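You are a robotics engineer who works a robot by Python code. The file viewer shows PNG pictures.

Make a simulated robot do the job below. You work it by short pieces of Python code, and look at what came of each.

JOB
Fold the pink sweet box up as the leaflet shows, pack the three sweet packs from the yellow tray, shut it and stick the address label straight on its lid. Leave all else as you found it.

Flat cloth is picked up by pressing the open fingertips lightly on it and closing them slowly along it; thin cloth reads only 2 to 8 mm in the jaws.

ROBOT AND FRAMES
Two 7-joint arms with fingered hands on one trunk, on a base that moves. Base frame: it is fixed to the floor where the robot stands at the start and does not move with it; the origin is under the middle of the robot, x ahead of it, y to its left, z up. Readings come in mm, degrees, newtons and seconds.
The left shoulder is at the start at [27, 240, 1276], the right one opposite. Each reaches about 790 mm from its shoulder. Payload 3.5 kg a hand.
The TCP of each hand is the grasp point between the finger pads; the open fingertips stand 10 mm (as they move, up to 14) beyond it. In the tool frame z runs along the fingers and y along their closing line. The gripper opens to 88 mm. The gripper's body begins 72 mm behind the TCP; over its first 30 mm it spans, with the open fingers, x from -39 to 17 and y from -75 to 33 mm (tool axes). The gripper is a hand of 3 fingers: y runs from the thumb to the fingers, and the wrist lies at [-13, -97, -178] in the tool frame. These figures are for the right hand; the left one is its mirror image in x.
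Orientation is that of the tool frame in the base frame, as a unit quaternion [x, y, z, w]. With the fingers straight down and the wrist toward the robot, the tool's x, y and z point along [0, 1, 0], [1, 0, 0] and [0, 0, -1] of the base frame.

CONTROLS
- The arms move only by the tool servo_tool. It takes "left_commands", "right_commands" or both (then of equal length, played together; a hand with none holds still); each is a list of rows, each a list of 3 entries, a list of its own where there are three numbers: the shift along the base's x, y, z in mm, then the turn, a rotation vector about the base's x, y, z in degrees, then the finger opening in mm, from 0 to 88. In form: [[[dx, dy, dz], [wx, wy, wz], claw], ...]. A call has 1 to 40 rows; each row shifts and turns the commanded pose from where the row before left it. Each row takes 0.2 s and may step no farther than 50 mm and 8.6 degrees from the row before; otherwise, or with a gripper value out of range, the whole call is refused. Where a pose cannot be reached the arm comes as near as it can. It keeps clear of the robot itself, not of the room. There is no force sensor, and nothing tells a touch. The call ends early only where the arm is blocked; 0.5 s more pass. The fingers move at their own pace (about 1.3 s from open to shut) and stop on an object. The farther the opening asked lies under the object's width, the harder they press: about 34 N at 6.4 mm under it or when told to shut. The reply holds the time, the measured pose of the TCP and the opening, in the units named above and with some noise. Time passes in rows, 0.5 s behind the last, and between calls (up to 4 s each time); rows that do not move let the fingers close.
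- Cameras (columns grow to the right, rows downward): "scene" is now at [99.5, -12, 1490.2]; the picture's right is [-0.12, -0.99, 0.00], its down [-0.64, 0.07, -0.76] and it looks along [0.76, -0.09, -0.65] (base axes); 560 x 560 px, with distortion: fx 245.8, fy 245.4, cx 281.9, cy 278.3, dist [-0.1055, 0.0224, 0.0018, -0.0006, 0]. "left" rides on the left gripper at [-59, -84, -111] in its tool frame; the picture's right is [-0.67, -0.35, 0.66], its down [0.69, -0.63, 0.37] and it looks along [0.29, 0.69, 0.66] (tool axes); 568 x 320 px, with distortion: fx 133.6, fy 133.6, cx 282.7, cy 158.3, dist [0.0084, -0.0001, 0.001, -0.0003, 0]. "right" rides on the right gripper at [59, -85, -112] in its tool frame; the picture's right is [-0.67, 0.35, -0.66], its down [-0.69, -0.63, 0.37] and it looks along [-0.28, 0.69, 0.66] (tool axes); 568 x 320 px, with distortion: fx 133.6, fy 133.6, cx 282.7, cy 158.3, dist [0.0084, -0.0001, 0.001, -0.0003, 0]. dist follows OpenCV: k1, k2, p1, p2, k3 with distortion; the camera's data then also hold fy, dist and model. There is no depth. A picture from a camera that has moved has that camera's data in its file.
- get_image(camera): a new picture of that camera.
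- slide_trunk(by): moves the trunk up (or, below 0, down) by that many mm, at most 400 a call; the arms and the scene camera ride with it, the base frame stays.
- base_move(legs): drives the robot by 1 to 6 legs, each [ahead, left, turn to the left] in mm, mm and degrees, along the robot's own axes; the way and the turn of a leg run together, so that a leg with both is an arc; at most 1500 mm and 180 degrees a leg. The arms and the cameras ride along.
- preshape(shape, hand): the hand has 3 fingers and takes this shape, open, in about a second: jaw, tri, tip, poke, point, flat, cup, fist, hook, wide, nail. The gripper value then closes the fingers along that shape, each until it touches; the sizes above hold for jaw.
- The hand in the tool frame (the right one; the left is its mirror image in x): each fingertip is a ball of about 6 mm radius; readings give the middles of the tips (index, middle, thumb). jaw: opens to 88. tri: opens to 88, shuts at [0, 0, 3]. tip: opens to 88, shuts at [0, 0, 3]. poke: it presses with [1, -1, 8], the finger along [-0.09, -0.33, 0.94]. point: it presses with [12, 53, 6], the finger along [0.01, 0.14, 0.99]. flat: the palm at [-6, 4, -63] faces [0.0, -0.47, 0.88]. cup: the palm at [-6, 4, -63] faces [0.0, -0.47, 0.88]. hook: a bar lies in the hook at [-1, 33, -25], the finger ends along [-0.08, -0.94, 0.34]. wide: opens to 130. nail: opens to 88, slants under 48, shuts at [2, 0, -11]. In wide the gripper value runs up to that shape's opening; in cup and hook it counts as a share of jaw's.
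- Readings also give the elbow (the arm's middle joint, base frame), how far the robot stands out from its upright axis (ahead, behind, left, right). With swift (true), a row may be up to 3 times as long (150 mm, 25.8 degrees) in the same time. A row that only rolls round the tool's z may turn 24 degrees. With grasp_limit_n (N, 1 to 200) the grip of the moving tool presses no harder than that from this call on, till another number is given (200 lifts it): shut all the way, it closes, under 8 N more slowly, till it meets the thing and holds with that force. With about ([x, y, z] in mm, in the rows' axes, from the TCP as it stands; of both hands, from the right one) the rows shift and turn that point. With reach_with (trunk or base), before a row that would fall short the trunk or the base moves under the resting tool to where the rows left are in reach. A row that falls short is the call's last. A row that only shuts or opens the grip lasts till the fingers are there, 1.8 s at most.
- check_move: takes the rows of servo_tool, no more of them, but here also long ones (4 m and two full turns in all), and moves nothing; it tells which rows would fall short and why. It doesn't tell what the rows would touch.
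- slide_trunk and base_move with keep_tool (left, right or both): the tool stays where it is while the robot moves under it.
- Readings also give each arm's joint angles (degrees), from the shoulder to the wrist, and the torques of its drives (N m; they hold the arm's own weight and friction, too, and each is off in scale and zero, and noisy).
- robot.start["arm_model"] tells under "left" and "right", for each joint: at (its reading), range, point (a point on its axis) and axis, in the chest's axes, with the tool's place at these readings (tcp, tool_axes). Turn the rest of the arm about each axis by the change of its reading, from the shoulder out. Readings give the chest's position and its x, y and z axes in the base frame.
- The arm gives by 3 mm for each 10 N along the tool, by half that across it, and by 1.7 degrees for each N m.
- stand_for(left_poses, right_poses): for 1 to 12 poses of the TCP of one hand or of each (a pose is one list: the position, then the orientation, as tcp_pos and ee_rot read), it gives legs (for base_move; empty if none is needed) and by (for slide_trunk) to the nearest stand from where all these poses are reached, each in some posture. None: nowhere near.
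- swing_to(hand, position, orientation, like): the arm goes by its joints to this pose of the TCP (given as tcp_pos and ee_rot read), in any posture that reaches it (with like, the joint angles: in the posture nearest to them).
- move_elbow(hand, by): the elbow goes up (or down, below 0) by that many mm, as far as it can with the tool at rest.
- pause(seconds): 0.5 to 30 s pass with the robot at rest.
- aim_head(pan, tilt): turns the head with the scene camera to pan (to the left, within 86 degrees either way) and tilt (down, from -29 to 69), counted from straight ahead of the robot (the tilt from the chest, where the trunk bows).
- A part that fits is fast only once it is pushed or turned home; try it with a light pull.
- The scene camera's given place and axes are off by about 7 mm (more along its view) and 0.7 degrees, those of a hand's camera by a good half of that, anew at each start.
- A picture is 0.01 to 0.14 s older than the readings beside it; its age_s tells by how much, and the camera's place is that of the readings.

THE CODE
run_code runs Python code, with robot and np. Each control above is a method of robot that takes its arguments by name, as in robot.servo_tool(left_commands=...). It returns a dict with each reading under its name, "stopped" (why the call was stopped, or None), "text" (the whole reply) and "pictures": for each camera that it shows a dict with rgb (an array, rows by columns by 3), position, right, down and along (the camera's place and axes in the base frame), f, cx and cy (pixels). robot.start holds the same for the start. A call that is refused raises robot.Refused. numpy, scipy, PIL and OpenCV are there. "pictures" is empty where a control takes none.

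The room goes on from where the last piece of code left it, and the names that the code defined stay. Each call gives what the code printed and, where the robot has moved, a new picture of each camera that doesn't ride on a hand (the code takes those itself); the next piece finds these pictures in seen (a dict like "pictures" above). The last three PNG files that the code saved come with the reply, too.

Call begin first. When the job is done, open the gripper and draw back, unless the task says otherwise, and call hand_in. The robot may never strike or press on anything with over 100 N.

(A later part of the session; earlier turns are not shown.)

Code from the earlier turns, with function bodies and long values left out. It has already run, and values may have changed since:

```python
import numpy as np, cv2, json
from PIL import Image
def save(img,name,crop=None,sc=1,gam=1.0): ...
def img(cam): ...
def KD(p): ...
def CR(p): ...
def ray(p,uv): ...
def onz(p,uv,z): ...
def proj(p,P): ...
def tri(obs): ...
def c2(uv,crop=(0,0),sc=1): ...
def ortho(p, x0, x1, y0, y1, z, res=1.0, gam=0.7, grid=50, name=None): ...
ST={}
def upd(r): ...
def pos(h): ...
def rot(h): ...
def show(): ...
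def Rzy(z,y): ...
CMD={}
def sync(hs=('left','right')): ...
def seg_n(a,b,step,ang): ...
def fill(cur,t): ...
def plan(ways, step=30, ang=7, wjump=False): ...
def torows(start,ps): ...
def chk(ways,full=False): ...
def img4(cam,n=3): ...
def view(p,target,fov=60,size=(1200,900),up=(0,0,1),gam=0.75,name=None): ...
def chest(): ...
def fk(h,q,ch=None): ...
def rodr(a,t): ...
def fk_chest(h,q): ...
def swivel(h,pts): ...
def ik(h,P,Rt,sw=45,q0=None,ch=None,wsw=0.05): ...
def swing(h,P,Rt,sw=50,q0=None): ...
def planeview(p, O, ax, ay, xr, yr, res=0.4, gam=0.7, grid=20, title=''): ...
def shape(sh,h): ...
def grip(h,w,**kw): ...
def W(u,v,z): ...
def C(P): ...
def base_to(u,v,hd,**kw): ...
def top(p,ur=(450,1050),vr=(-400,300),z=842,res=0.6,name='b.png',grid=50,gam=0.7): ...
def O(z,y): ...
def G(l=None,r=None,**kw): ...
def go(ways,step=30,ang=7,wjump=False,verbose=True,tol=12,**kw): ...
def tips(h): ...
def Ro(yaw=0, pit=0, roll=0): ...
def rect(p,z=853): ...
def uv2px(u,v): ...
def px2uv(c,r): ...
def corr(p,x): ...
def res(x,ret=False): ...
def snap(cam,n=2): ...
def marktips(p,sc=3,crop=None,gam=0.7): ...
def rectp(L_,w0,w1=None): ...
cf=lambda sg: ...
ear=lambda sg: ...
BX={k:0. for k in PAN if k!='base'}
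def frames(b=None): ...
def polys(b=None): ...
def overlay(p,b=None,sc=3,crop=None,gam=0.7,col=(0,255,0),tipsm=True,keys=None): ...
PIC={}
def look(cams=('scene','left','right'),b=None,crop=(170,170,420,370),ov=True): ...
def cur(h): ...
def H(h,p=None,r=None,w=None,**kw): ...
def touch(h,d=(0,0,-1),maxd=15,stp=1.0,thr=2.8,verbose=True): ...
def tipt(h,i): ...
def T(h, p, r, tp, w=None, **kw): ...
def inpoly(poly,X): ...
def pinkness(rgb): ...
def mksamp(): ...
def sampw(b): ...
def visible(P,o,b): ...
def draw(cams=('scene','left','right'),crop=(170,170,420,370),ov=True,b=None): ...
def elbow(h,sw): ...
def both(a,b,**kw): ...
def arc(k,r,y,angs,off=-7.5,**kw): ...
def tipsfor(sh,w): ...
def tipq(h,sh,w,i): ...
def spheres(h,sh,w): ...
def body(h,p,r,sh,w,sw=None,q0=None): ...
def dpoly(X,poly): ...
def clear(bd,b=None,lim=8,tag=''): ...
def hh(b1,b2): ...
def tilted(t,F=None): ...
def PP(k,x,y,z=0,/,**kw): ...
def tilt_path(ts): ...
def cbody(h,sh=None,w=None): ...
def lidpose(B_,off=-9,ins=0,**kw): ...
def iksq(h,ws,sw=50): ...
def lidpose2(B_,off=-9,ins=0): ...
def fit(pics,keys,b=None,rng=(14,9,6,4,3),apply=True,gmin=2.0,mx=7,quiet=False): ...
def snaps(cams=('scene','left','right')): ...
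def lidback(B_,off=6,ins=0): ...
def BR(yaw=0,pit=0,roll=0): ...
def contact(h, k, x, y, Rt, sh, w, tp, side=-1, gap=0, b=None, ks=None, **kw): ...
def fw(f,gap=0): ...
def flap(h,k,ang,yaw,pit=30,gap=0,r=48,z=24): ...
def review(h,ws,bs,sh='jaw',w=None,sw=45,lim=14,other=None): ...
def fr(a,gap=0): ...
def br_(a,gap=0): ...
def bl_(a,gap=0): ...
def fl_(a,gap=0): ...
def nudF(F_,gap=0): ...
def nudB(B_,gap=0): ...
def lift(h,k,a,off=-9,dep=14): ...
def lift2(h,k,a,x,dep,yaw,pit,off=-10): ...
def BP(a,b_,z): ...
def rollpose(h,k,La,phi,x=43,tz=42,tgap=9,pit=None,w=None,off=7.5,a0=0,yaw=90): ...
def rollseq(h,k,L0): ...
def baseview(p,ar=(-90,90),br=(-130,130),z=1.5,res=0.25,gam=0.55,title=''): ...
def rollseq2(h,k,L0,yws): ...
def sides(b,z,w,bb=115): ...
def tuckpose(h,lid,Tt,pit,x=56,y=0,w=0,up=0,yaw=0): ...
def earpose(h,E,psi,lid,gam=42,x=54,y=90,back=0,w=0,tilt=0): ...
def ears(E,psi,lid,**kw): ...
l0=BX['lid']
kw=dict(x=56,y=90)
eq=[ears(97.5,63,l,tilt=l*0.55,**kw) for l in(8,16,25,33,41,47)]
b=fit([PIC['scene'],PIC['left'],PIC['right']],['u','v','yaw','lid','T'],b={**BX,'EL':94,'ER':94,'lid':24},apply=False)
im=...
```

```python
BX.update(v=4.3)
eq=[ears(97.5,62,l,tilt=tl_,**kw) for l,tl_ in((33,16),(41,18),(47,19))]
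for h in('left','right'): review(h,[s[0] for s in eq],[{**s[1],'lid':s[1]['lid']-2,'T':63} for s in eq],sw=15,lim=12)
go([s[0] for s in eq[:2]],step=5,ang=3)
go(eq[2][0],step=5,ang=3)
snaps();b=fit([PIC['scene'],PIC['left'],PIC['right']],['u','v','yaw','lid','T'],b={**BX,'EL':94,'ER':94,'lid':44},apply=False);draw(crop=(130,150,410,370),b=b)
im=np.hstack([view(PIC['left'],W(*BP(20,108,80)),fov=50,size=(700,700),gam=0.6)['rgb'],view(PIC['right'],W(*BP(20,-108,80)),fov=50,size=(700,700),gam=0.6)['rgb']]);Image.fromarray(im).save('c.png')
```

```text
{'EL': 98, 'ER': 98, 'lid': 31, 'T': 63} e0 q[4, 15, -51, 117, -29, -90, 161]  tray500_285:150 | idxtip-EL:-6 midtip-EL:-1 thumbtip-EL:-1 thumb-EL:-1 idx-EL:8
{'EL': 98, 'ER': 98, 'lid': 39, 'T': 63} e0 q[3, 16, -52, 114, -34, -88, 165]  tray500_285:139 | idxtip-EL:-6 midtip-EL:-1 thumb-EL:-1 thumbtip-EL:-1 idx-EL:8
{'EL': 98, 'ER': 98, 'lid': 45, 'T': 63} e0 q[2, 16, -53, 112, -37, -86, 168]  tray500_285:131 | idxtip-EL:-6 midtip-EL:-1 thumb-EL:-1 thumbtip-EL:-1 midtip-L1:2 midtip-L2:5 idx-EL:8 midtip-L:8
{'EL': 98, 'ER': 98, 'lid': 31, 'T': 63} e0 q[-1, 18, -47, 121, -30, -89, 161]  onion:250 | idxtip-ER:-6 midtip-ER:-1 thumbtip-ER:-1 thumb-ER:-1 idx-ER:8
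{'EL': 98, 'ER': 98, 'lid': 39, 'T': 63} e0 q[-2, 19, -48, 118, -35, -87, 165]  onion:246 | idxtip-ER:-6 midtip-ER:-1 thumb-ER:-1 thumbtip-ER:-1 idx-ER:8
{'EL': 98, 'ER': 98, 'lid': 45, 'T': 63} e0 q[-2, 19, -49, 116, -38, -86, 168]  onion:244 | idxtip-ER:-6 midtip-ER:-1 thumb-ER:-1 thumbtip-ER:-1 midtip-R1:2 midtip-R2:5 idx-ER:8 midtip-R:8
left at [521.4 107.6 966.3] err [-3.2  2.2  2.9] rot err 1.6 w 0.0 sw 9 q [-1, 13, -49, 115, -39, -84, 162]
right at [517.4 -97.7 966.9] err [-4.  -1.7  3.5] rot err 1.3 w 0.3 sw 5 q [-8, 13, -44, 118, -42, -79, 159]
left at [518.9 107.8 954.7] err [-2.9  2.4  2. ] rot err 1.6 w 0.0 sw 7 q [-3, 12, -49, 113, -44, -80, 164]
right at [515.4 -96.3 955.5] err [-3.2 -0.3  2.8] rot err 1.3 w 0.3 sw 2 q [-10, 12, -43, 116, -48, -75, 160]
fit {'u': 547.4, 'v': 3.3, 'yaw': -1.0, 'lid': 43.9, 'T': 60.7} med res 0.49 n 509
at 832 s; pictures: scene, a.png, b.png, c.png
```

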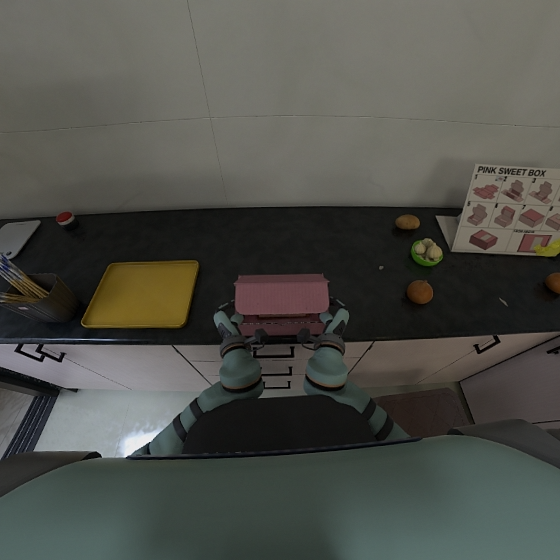

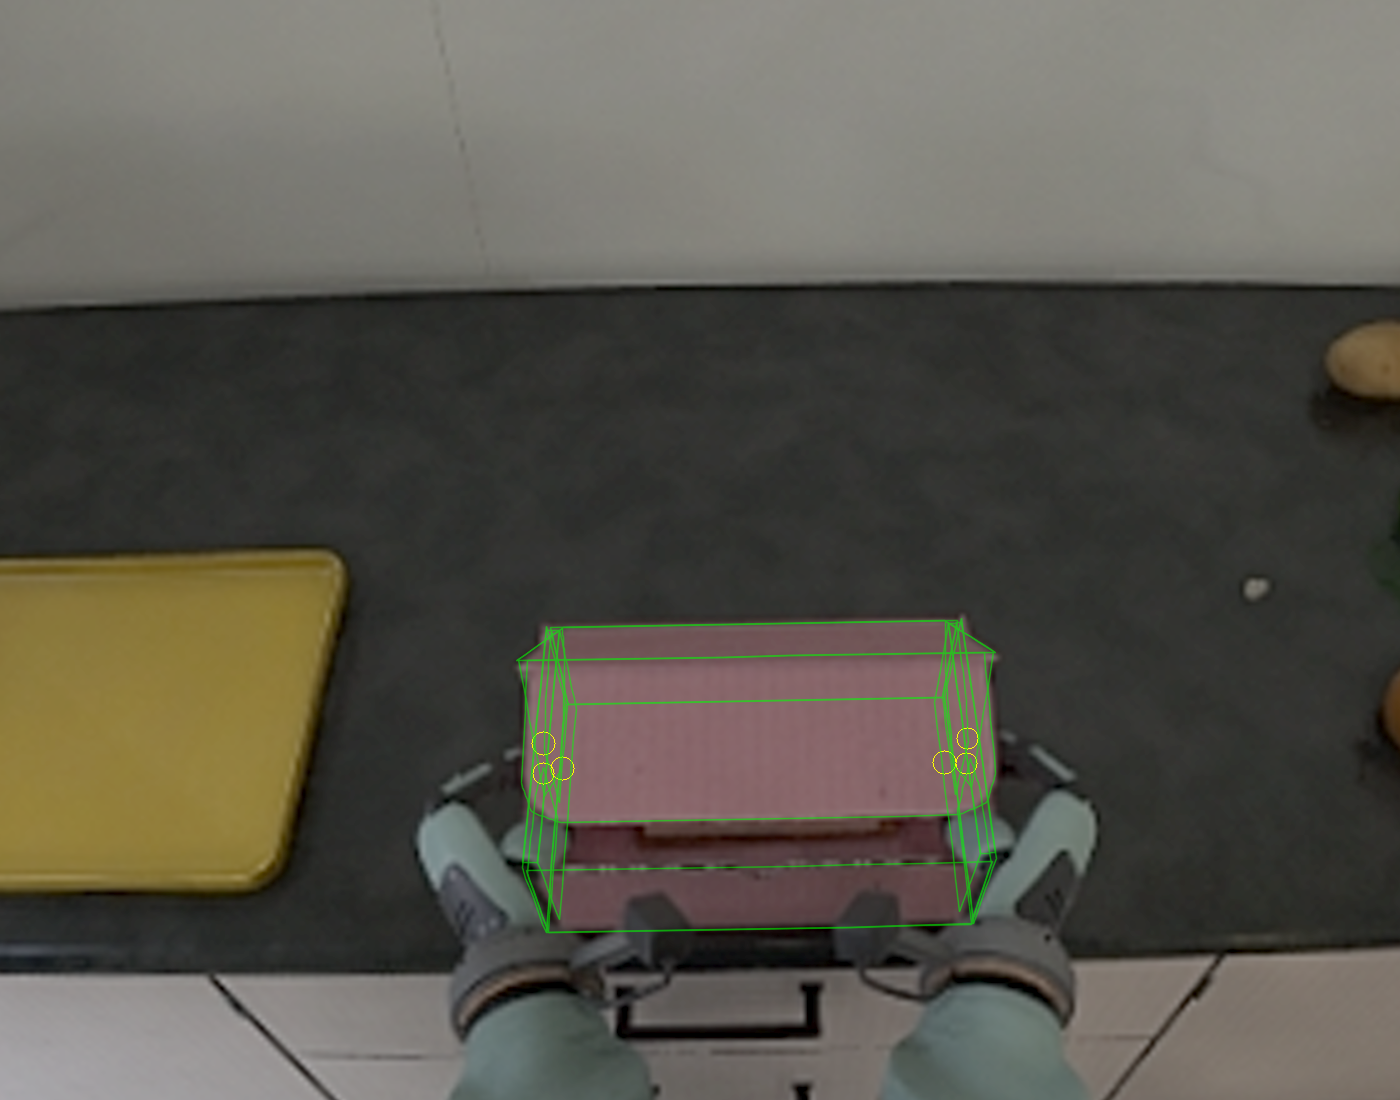

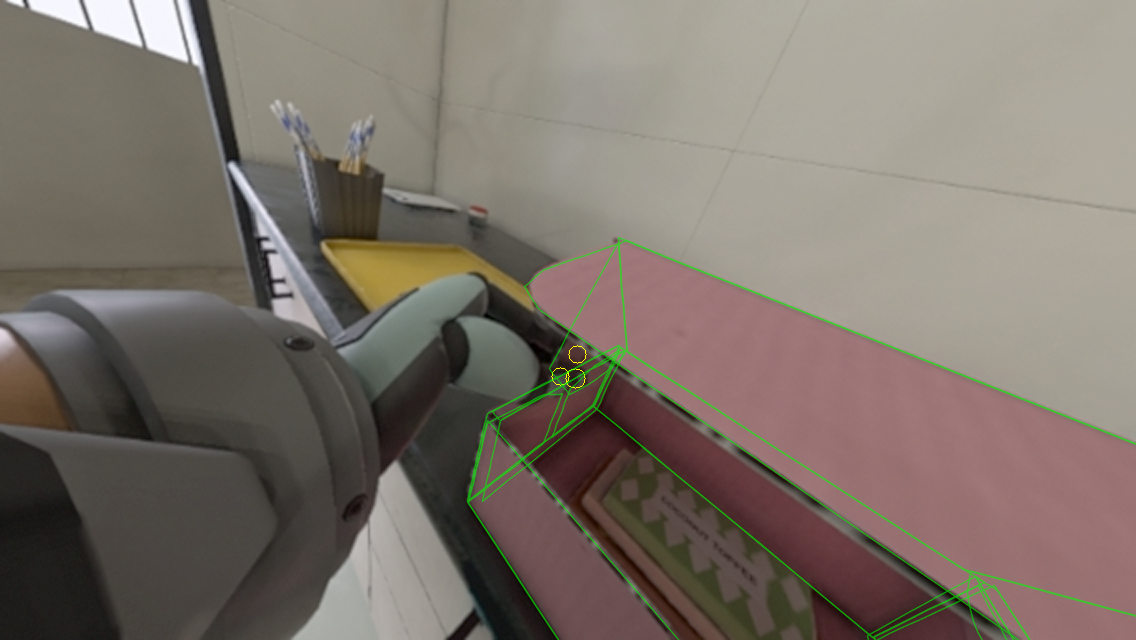

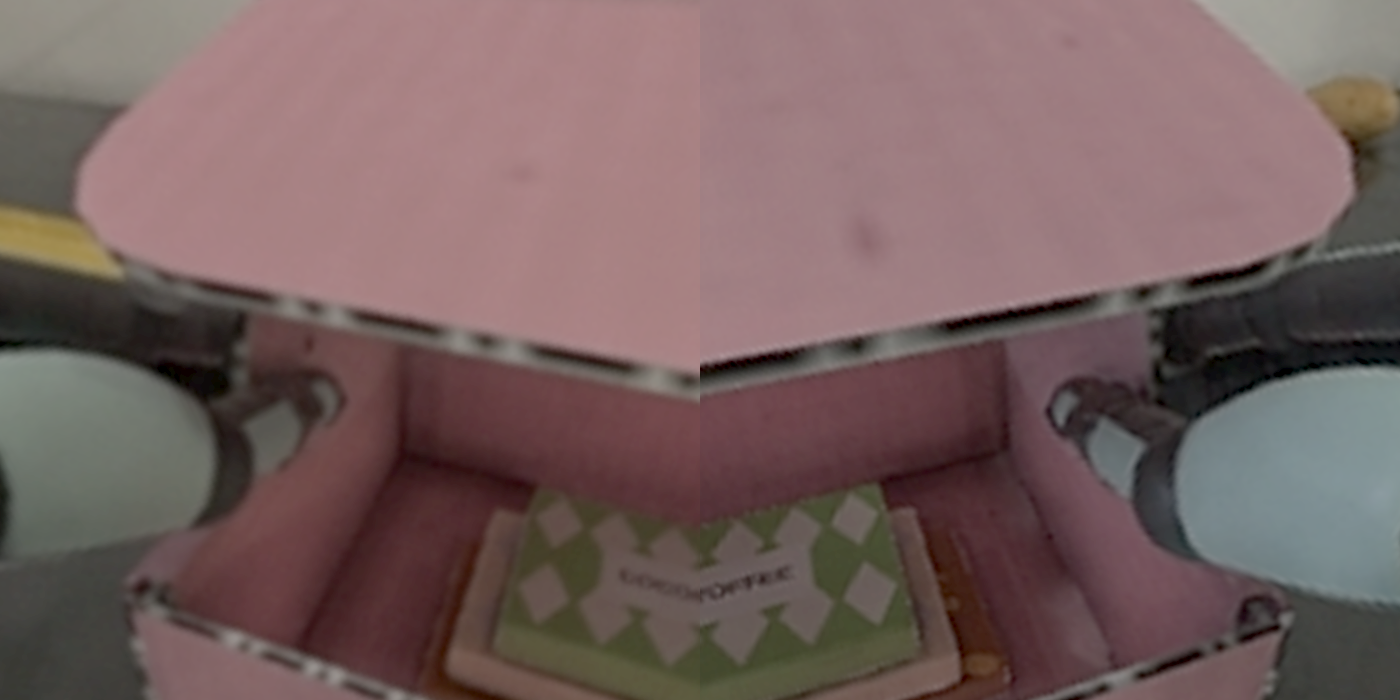

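```python
BX.update(u=547.6,v=3.8,yaw=-0.9,lid=44,T=61,EL=91,ER=91)
pl_,pr_=cur('left'),cur('right')
def mv(d,w=None): return G(l=(pl_+d,None,w),r=(pr_+np.array(d)*[1,-1,1],None,w))
ws=[mv([0,3,0],22),mv([-34,4,4],22),mv([-42,45,6],22),mv([-35,100,15],22)]
Rl,Rr=CMD['left'][1],CMD['right'][1]
for h,Rt in(('left',Rl),('right',Rr)): review(h,[{h:(w[h][0],Rt,22)} for w in ws],[{}]*4,sw=8,lim=10)
chk(ws)
go(ws[0],wjump=True,grasp_limit_n=200);upd(robot.pause(seconds=0.6))
go(ws[1:],step=8)
snaps();b=fit([PIC['scene'],PIC['left'],PIC['right']],['u','v','yaw','lid','T'],b={**BX,'lid':40},apply=False);draw(crop=(130,150,410,370),b=b,ov=False)
```

```text
{} e0 q[-3, 13, -48, 112, -42, -79, 162]  tray500_285:126 | idxtip-EL:1 midtip-L1:5 midtip-EL:5 midtip-L:7
{} e0 q[-4, 17, -54, 117, -42, -85, 166]  tray500_285:129 | idxtip-EL:1 midtip-L1:9
{} e0 q[-11, 21, -48, 122, -44, -77, 162]  tray500_285:106 | 
{} e0 q[-20, 19, -33, 126, -43, -59, 149]  tray500_285:89 | 
{} e0 q[-7, 15, -45, 116, -43, -78, 162]  onion:235 | idxtip-ER:-0 midtip-ER:4 midtip-R1:4 midtip-R:7
{} e0 q[-9, 20, -50, 120, -43, -85, 167]  onion:245 | idxtip-ER:1 midtip-R1:9
{} e0 q[-16, 22, -43, 125, -45, -74, 163]  onion:213 | 
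{} e0 q[-25, 17, -26, 128, -44, -54, 147]  onion:167 | 
every row is in reach
left fingertips at the last pose, as now bent (base frame): [[521.0, 131.0, 973.0], [513.0, 135.0, 959.0], [511.0, 124.0, 966.0]]
right fingertips at the last pose, as now bent (base frame): [[457.0, -271.0, 971.0], [449.0, -270.0, 958.0], [449.0, -258.0, 965.0]]
left at [521.6 107.2 953.3] err [-0.2 -1.2  0.6] rot err 0.4 w 24.0 sw 7 q [-3, 13, -49, 113, -42, -79, 162]
right at [517.8 -99.3 951.5] err [-0.8 -0.3 -1.2] rot err 0.3 w 25.0 sw 3 q [-10, 12, -43, 116, -46, -74, 159]
left at [485.5 204.2 965.8] err [-1.3 -1.2 -1.9] rot err 0.4 w 20.2 sw 12 q [-18, 22, -36, 127, -42, -64, 154]
right at [ 482.  -194.3  966.2] err [-1.6  1.7 -1.5] rot err 0.4 w 22.7 sw 13 q [-24, 22, -30, 129, -44, -59, 153]
fit {'u': 548.3, 'v': 1.8, 'yaw': -1.2, 'lid': 46.0, 'T': 66.7} med res 0.77 n 540
at 839 s; pictures: scene, a.png, b.png, c.png
```

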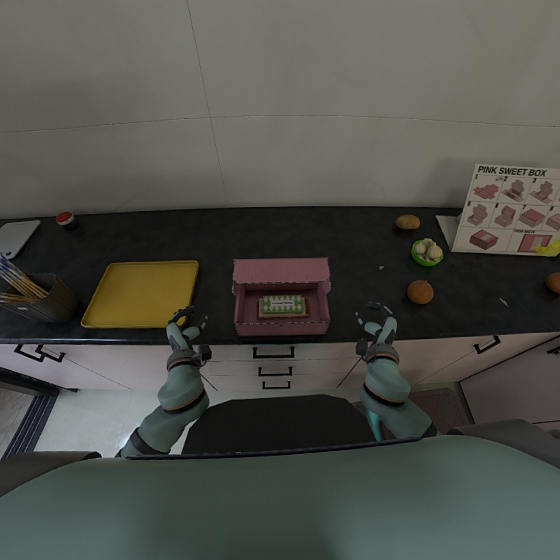

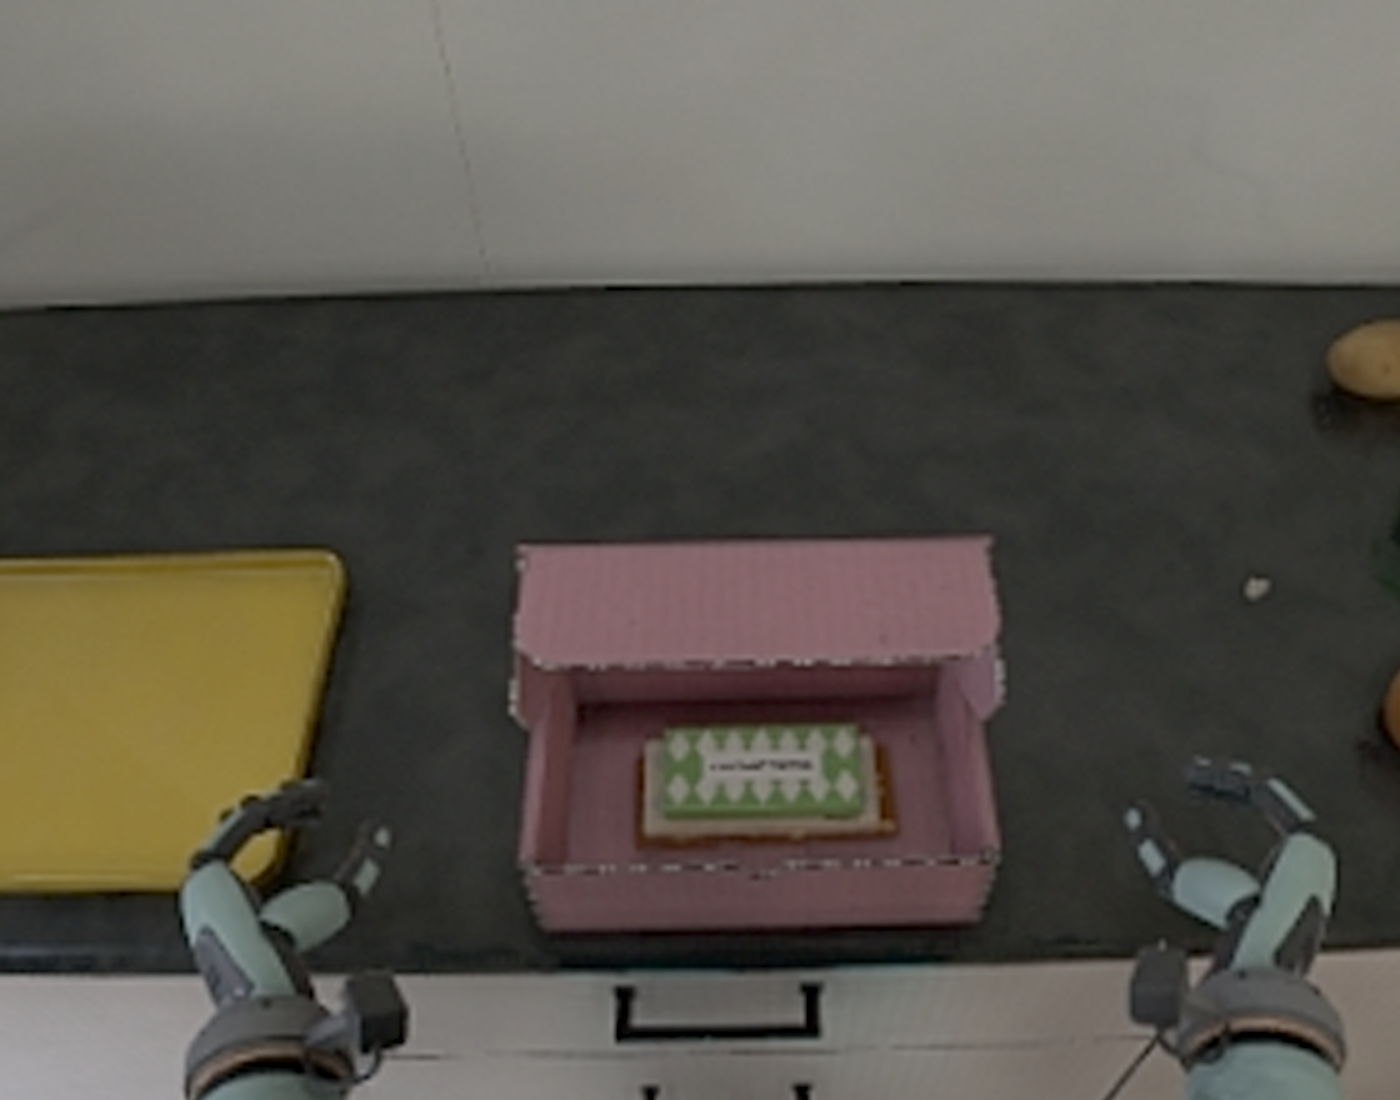

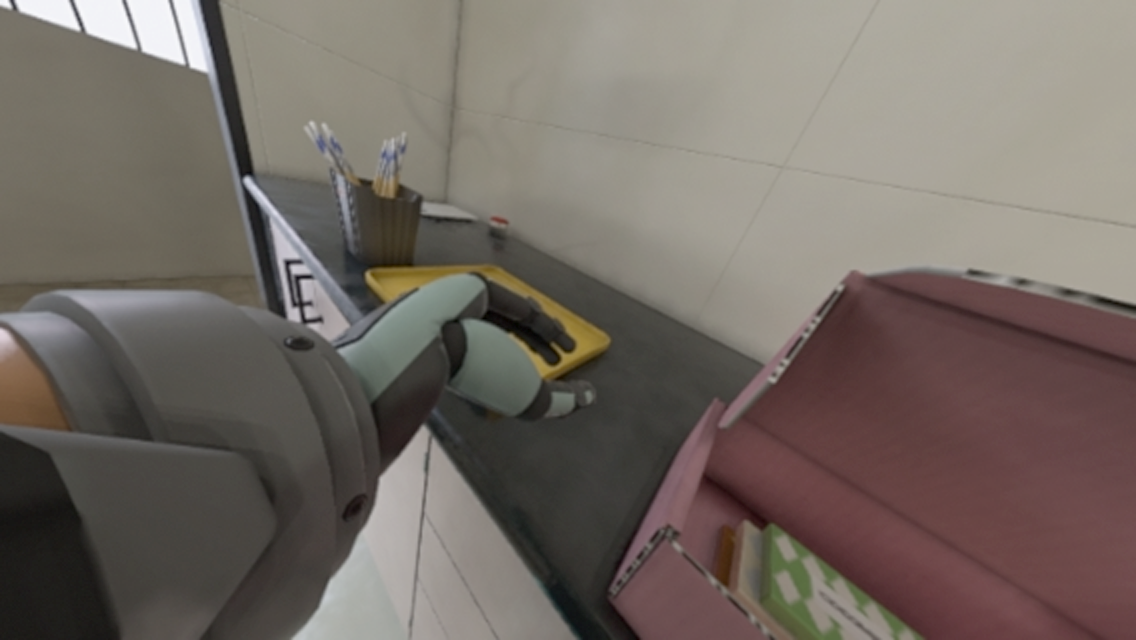

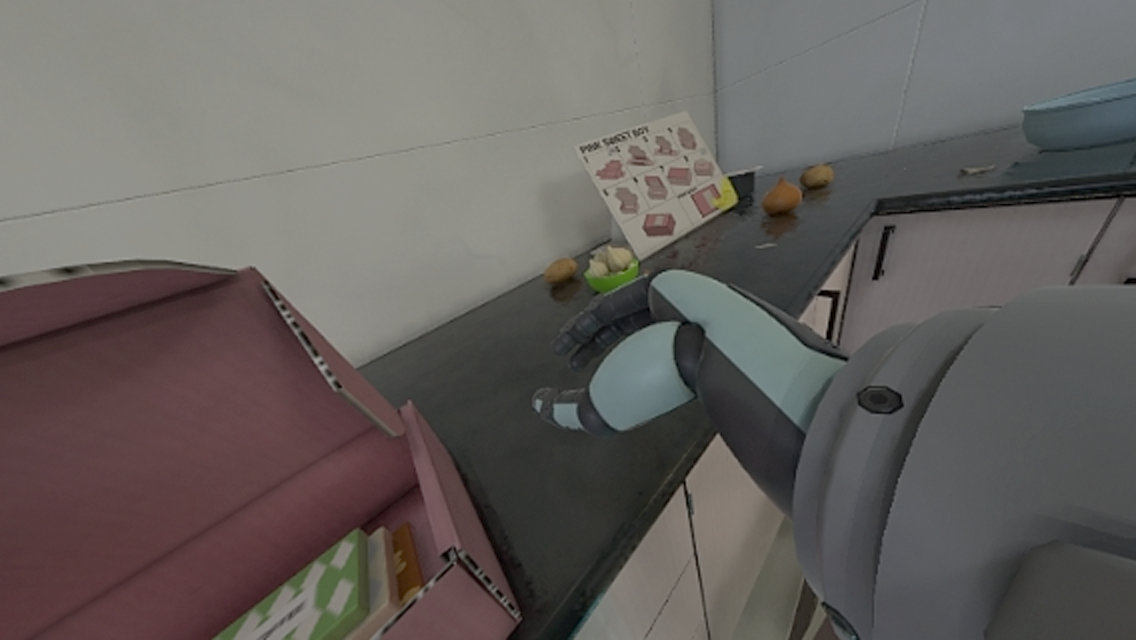

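```python
b=fit([PIC['scene'],PIC['left'],PIC['right']],['u','v','yaw','lid','T','EL','ER'],b={**BX,'lid':22,'T':61,'EL':80,'ER':80},apply=True);draw(crop=(130,150,410,370),b=b)
def straddle(h,lid,Tt,xf=107,xt=44,bb=10,off=7.5,offt=7.5,yaw=0,pit=None):
    ang=dict(lid=lid,T=Tt)
    f=PP('lid',xf,bb,-off,**ang);t=PP('T',xt,bb,-offt,**ang);d=f-t
    w=np.linalg.norm(d)-12;p_=np.degrees(np.arctan2(d[2],np.hypot(d[0],d[1])))
    if pit is None: pit=p_
    return T(h,t,BR(yaw,pit),tipq(h,'jaw',w,2),float(w)),{**ang,'EL':max(90 if lid>30 else 0,BX['EL']),'ER':max(90 if lid>30 else 0,BX['ER'])},pit,w
l0,T0=BX['lid'],BX['T']
sq=[straddle('right',l0,T0,offt=25,pit=-8),straddle('right',l0,T0,pit=-8),straddle('right',30,68,pit=-8),straddle('right',38,76),straddle('right',45,86),straddle('right',51,97),straddle('right',55,106),straddle('right',58,108),straddle('right',64,108)]
for s in sq: print(s[1],'pit %.0f w %.0f'%s[2:],C(s[0]['right'][0]))
hold=T('left',BP(-55,116.5,79.7+1.5+6),BR(-80,20),tipq('left','jaw',14,(0,1)),14)
hb=body('left',*hold['left'][:2],'jaw',14,sw=40)
review('right',[s[0] for s in sq],[s[1] for s in sq],sw=50,lim=8,other=hb)
review('left',[hold]*4,[sq[i][1] for i in(0,4,6,8)],sw=40,lim=10)
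```

```text
fit {'u': 548.5, 'v': 1.9, 'yaw': -1.2, 'lid': 23.3, 'T': 61.7, 'EL': 81.1, 'ER': 79.8} med res 0.74 n 802
{'lid': 23.25684361348607, 'T': 61.677669971749424, 'EL': 81.0841276330955, 'ER': 79.83194665676734} pit -8 w 74 [ 570.5   11.5 1087.7]
{'lid': 23.25684361348607, 'T': 61.677669971749424, 'EL': 81.0841276330955, 'ER': 79.83194665676734} pit -8 w 64 [ 564.1   11.6 1070.9]
{'lid': 30, 'T': 68, 'EL': 81.0841276330955, 'ER': 79.83194665676734} pit -8 w 63 [ 546.7   11.9 1053.6]
{'lid': 38, 'T': 76, 'EL': 90, 'ER': 90} pit -10 w 60 [ 530.1   12.3 1028.9]
{'lid': 45, 'T': 86, 'EL': 90, 'ER': 90} pit 2 w 57 [ 520.3   12.5 1013.2]
{'lid': 51, 'T': 97, 'EL': 90, 'ER': 90} pit 15 w 52 [515.   12.6 998.7]
{'lid': 55, 'T': 106, 'EL': 90, 'ER': 90} pit 24 w 48 [513.3  12.6 988.9]
{'lid': 58, 'T': 108, 'EL': 90, 'ER': 90} pit 28 w 47 [511.1  12.7 982.6]
{'lid': 64, 'T': 108, 'EL': 90, 'ER': 90} pit 34 w 47 [506.3  12.8 970.5]
{'lid': 23, 'T': 62, 'EL': 81, 'ER': 80} e0 q[59, 18, -42, 106, 92, -148, 127] thumbtip-mid 131 onion:255 | 
{'lid': 23, 'T': 62, 'EL': 81, 'ER': 80} e0 q[56, 19, -44, 107, 88, -145, 126] thumbtip-mid 120 onion:249 | thumbtip-T:-2
{'lid': 30, 'T': 68, 'EL': 81, 'ER': 80} e0 q[54, 19, -46, 110, 87, -145, 128] thumbtip-mid 108 onion:241 | thumbtip-T:-2
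{'lid': 38, 'T': 76, 'EL': 90, 'ER': 90} e0 q[51, 19, -49, 111, 86, -143, 128] thumbtip-mid 97 onion:235 | midtip-lid:-2 idxtip-lid:-2 thumbtip-T:-1
{'lid': 45, 'T': 86, 'EL': 90, 'ER': 90} e0 q[46, 20, -56, 118, 65, -139, 127] thumbtip-mid 89 onion:227 | midtip-lid:-2 idxtip-lid:-2 thumbtip-T:-2
{'lid': 51, 'T': 97, 'EL': 90, 'ER': 90} e0 q[42, 20, -64, 121, 43, -133, 125] thumbtip-mid 85 onion:224 | midtip-lid:-2 idxtip-lid:-2 thumbtip-T:-2
{'lid': 55, 'T': 106, 'EL': 90, 'ER': 90} e0 q[39, 21, -70, 121, 26, -128, 125] thumbtip-mid 83 onion:224 | midtip-lid:-2 idxtip-lid:-2 thumbtip-T:-2
{'lid': 58, 'T': 108, 'EL': 90, 'ER': 90} e0 q[38, 21, -73, 120, 19, -126, 125] thumbtip-mid 84 onion:225 | midtip-lid:-2 idxtip-lid:-2 thumbtip-T:-2
{'lid': 64, 'T': 108, 'EL': 90, 'ER': 90} e0 q[36, 21, -78, 117, 9, -123, 127] idx-mid 82 onion:228 | midtip-lid:-2 idxtip-lid:-2 thumbtip-T:-2
{'lid': 23, 'T': 62, 'EL': 81, 'ER': 80} e0 q[13, 32, -19, 107, -123, 82, 101]  tray500_285:115 | midtip-L1:-1 idxtip-L1:-1 midtip-L:1 idxtip-L:2 idxtip-L2:4 midtip-L2:5 idxtip-FL:8 palm-EL:8
{'lid': 45, 'T': 86, 'EL': 90, 'ER': 90} e0 q[13, 32, -19, 107, -123, 82, 101]  tray500_285:115 | mid-EL:-6 midtip-EL:-3 midtip-L1:-1 idxtip-L1:-1 midtip-L:1 idx-EL:2 idxtip-L:2 idxtip-L2:4
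{'lid': 55, 'T': 106, 'EL': 90, 'ER': 90} e0 q[13, 32, -19, 107, -123, 82, 101]  tray500_285:115 | mid-EL:-6 midtip-EL:-6 midtip-L1:-1 idxtip-L1:-1 mid-T:-0 idx-T:-0 idxtip-EL:1 midtip-L:1
{'lid': 64, 'T': 108, 'EL': 90, 'ER': 90} e0 q[13, 32, -19, 107, -123, 82, 101]  tray500_285:115 | mid-EL:-8 midtip-EL:-6 mid-lid:-4 midtip-L1:-1 idxtip-L1:-1 idx-T:0 midtip-L:1 mid-T:2
at 839 s; pictures: a.png, b.png, c.png
```

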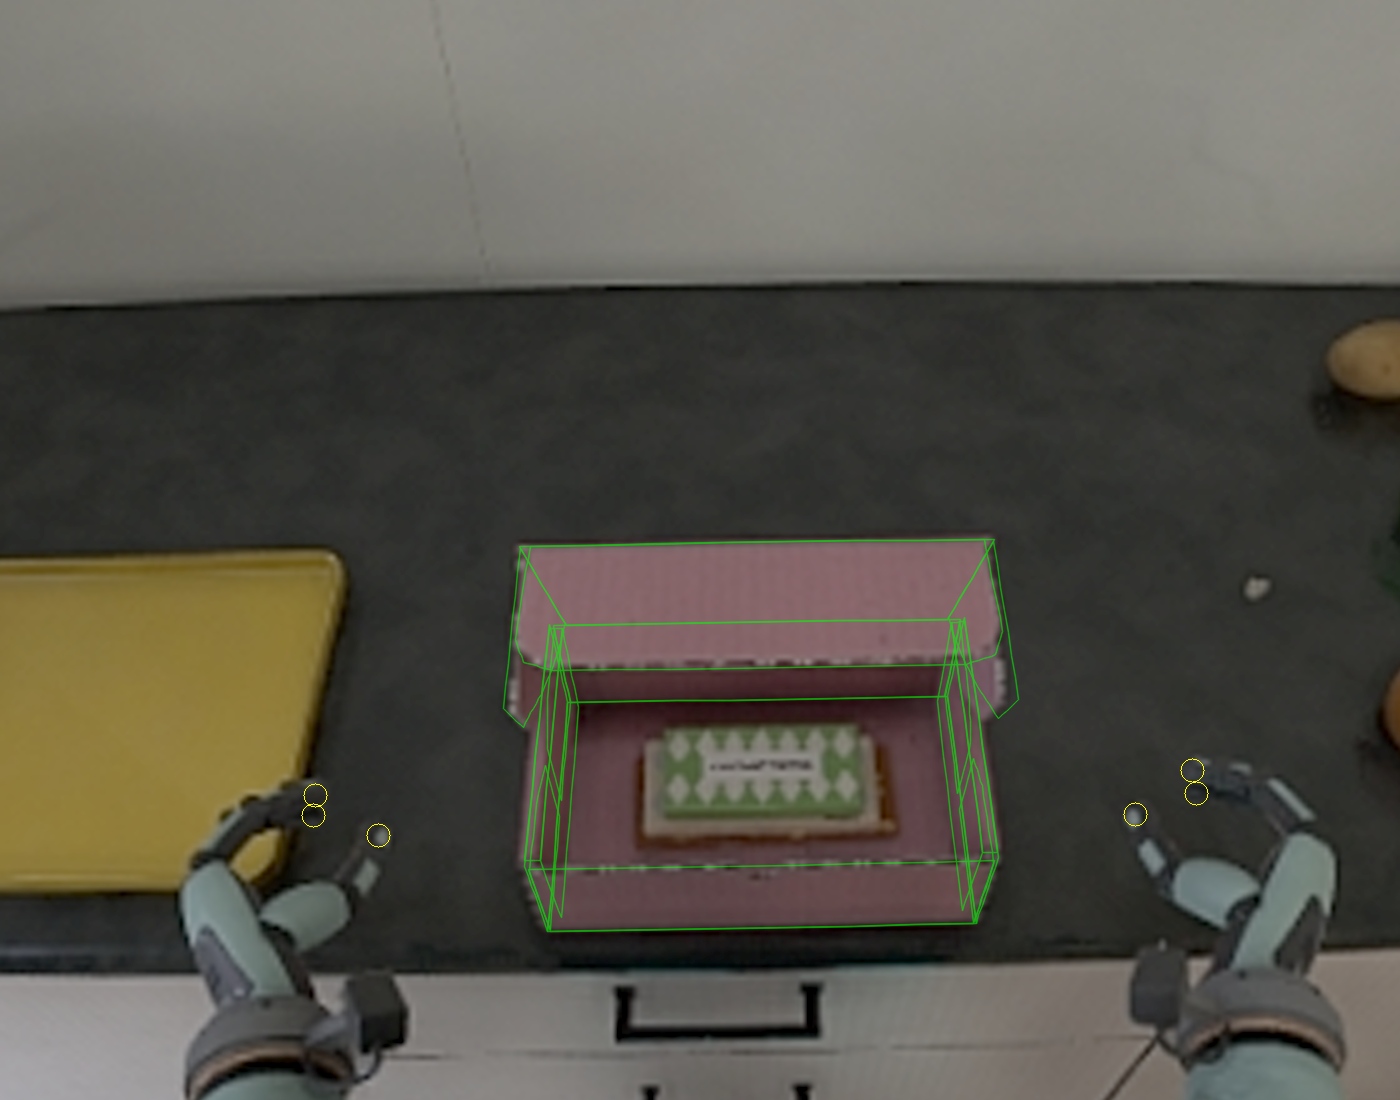

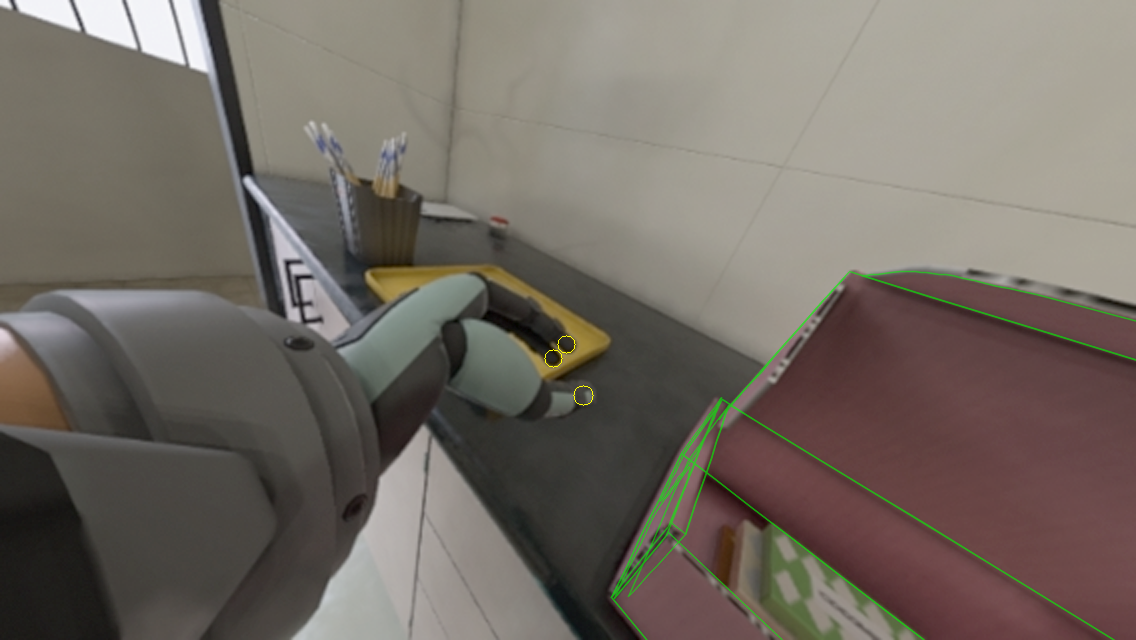

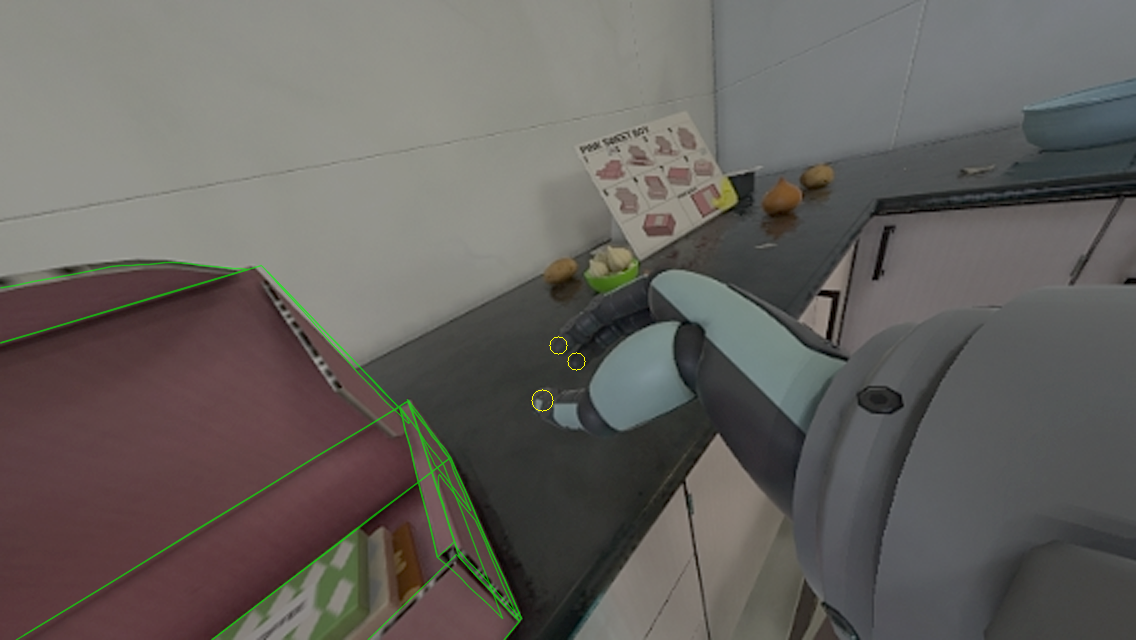

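```python
BX.update(EL=85,ER=85,v=2.8,u=548.0,yaw=-1.0)
l0,T0=BX['lid'],BX['T']
def mksq(bb=0): return [straddle('right',l0,T0,offt=25,pit=-6,bb=bb),straddle('right',l0,T0,pit=-6,bb=bb)]+[straddle('right',l,t,pit=p_,bb=bb) for l,t,p_ in((30,68,-7),(38,76,-7),(45,86,None),(51,97,None),(55,106,None),(58,108,None),(64,108,None))]
sq=mksq()
go(H('left',cur('left')+[0,35,10],BR(40,10,-40)))
go(H('right',cur('right')+[20,-50,20],BR(-20,10,30)))
elbow('right',45)
via=[H('right',(560,-230,1050),BR(0,5,10),70),H('right',(580,-150,1105),BR(0,0,0)),H('right',C(sq[0][0]['right'][0])+[0,0,15],sq[0][0]['right'][1],sq[0][3])]
review('right',via+[s[0] for s in sq],[{}]*3+[s[1] for s in sq],sw=45,lim=15,other=cbody('left'))
chk(via+[s[0] for s in sq])
```

```text
left at [486.9 240.  977. ] err [ 0.1 -0.4 -0.7] rot err 0.3 w 20.2 sw 49 q [-9, 44, -29, 139, 5, -74, 124]
right at [ 502.7 -245.7  985.1] err [-0.9  0.3 -2.6] rot err 0.0 w 23.0 sw 83 q [-5, 70, -25, 136, 21, -58, 116]
right swivel now 45 [-2.   1.5 -0.2]
{} e0 q[14, 43, -6, 129, 67, -103, 72] cam-cam 352 onion:193 | 
{} e0 q[40, 36, -22, 124, 85, -141, 103] cam-cam 284 onion:225 | 
{} e0 q[56, 17, -38, 109, 95, -158, 131] cam-cam 178 onion:253 | 
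{'lid': 23, 'T': 62, 'EL': 85, 'ER': 85} e0 q[54, 17, -39, 109, 90, -152, 126] cam-cam 168 onion:248 | 
{'lid': 23, 'T': 62, 'EL': 85, 'ER': 85} e0 q[52, 17, -41, 110, 86, -149, 124] cam-cam 155 onion:242 | thumbtip-T:-2
{'lid': 30, 'T': 68, 'EL': 85, 'ER': 85} e0 q[50, 18, -43, 112, 85, -150, 127] cam-cam 138 onion:236 | thumbtip-T:-2 midtip-lid:12 idxtip-lid:13
{'lid': 38, 'T': 76, 'EL': 90, 'ER': 90} e0 q[46, 18, -46, 115, 81, -147, 126] cam-cam 118 onion:231 | thumbtip-T:-1 midtip-lid:1 idxtip-lid:1 thumb-T:14
{'lid': 45, 'T': 86, 'EL': 90, 'ER': 90} e0 q[42, 19, -52, 120, 62, -140, 123] cam-cam 94 onion:227 | midtip-lid:-2 idxtip-lid:-2 thumbtip-T:-2 thumb-T:13 idx-lid:15
{'lid': 51, 'T': 97, 'EL': 90, 'ER': 90} e0 q[37, 20, -60, 123, 38, -131, 119] cam-cam 81 onion:227 | midtip-lid:-2 idxtip-lid:-2 thumbtip-T:-2 thumb-T:13 idx-lid:14
{'lid': 55, 'T': 106, 'EL': 90, 'ER': 90} e0 q[34, 21, -67, 122, 21, -124, 117] cam-cam 83 onion:230 | midtip-lid:-2 idxtip-lid:-2 thumbtip-T:-2 thumb-T:13 idx-lid:14
{'lid': 58, 'T': 108, 'EL': 90, 'ER': 90} e0 q[33, 22, -70, 121, 13, -121, 118] cam-cam 87 onion:232 | midtip-lid:-2 idxtip-lid:-2 thumbtip-T:-2 thumb-T:13 idx-lid:13
{'lid': 64, 'T': 108, 'EL': 90, 'ER': 90} e0 q[31, 22, -75, 119, 2, -118, 120] cam-cam 99 onion:235 | midtip-lid:-2 idxtip-lid:-2 thumbtip-T:-2 thumb-T:13 idx-lid:13
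every row is in reach
right fingertips at the last pose, as now bent (base frame): [[516.0, -67.0, 977.0], [513.0, -83.0, 977.0], [486.0, -69.0, 957.0]]
at 843 s; pictures: scene
```

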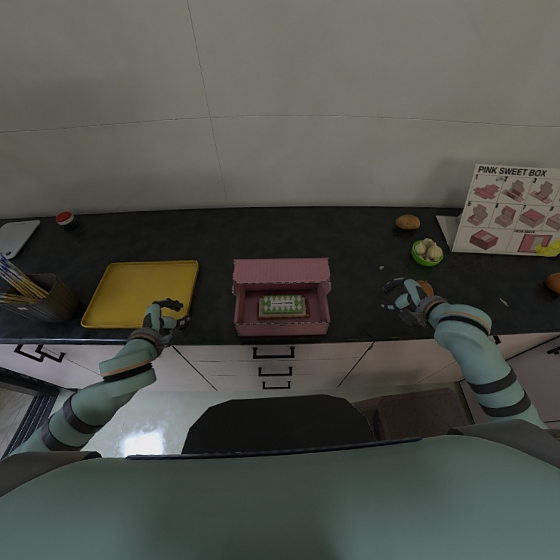

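```python
go(via);go([s[0] for s in sq[:2]],step=10)
go([s[0] for s in sq[2:5]],step=6,ang=3)
print(tips('right').round(1).tolist(),sq[4][3])
snaps();b=fit([PIC['scene'],PIC['left'],PIC['right']],['u','v','yaw','lid','T'],b={**BX,**sq[4][1]},apply=False);draw(crop=(130,150,410,370),b=b)
```

```text
right at [ 569.3    5.7 1104.3] err [-0.6  3.3  0.1] rot err 0.3 w 74.0 sw 63 q [66, 27, -49, 110, 95, -140, 130]
right at [ 561.8    4.4 1070.5] err [-1.7  1.9 -1.7] rot err 0.1 w 65.0 sw 59 q [60, 25, -50, 111, 88, -138, 128]
right at [ 518.2    2.8 1013.7] err [-1.5 -0.5  0.5] rot err 0.3 w 54.0 sw 58 q [51, 25, -60, 121, 70, -137, 133]
[[549.9, 6.7, 1011.0], [551.6, -7.4, 1012.3], [486.2, 2.7, 1008.7]] 56.68505626160329
fit {'u': 548.6, 'v': 3.1, 'yaw': -1.0, 'lid': 45.5, 'T': 77.9} med res 0.87 n 583
at 852 s; pictures: scene, a.png, b.png, c.png
```

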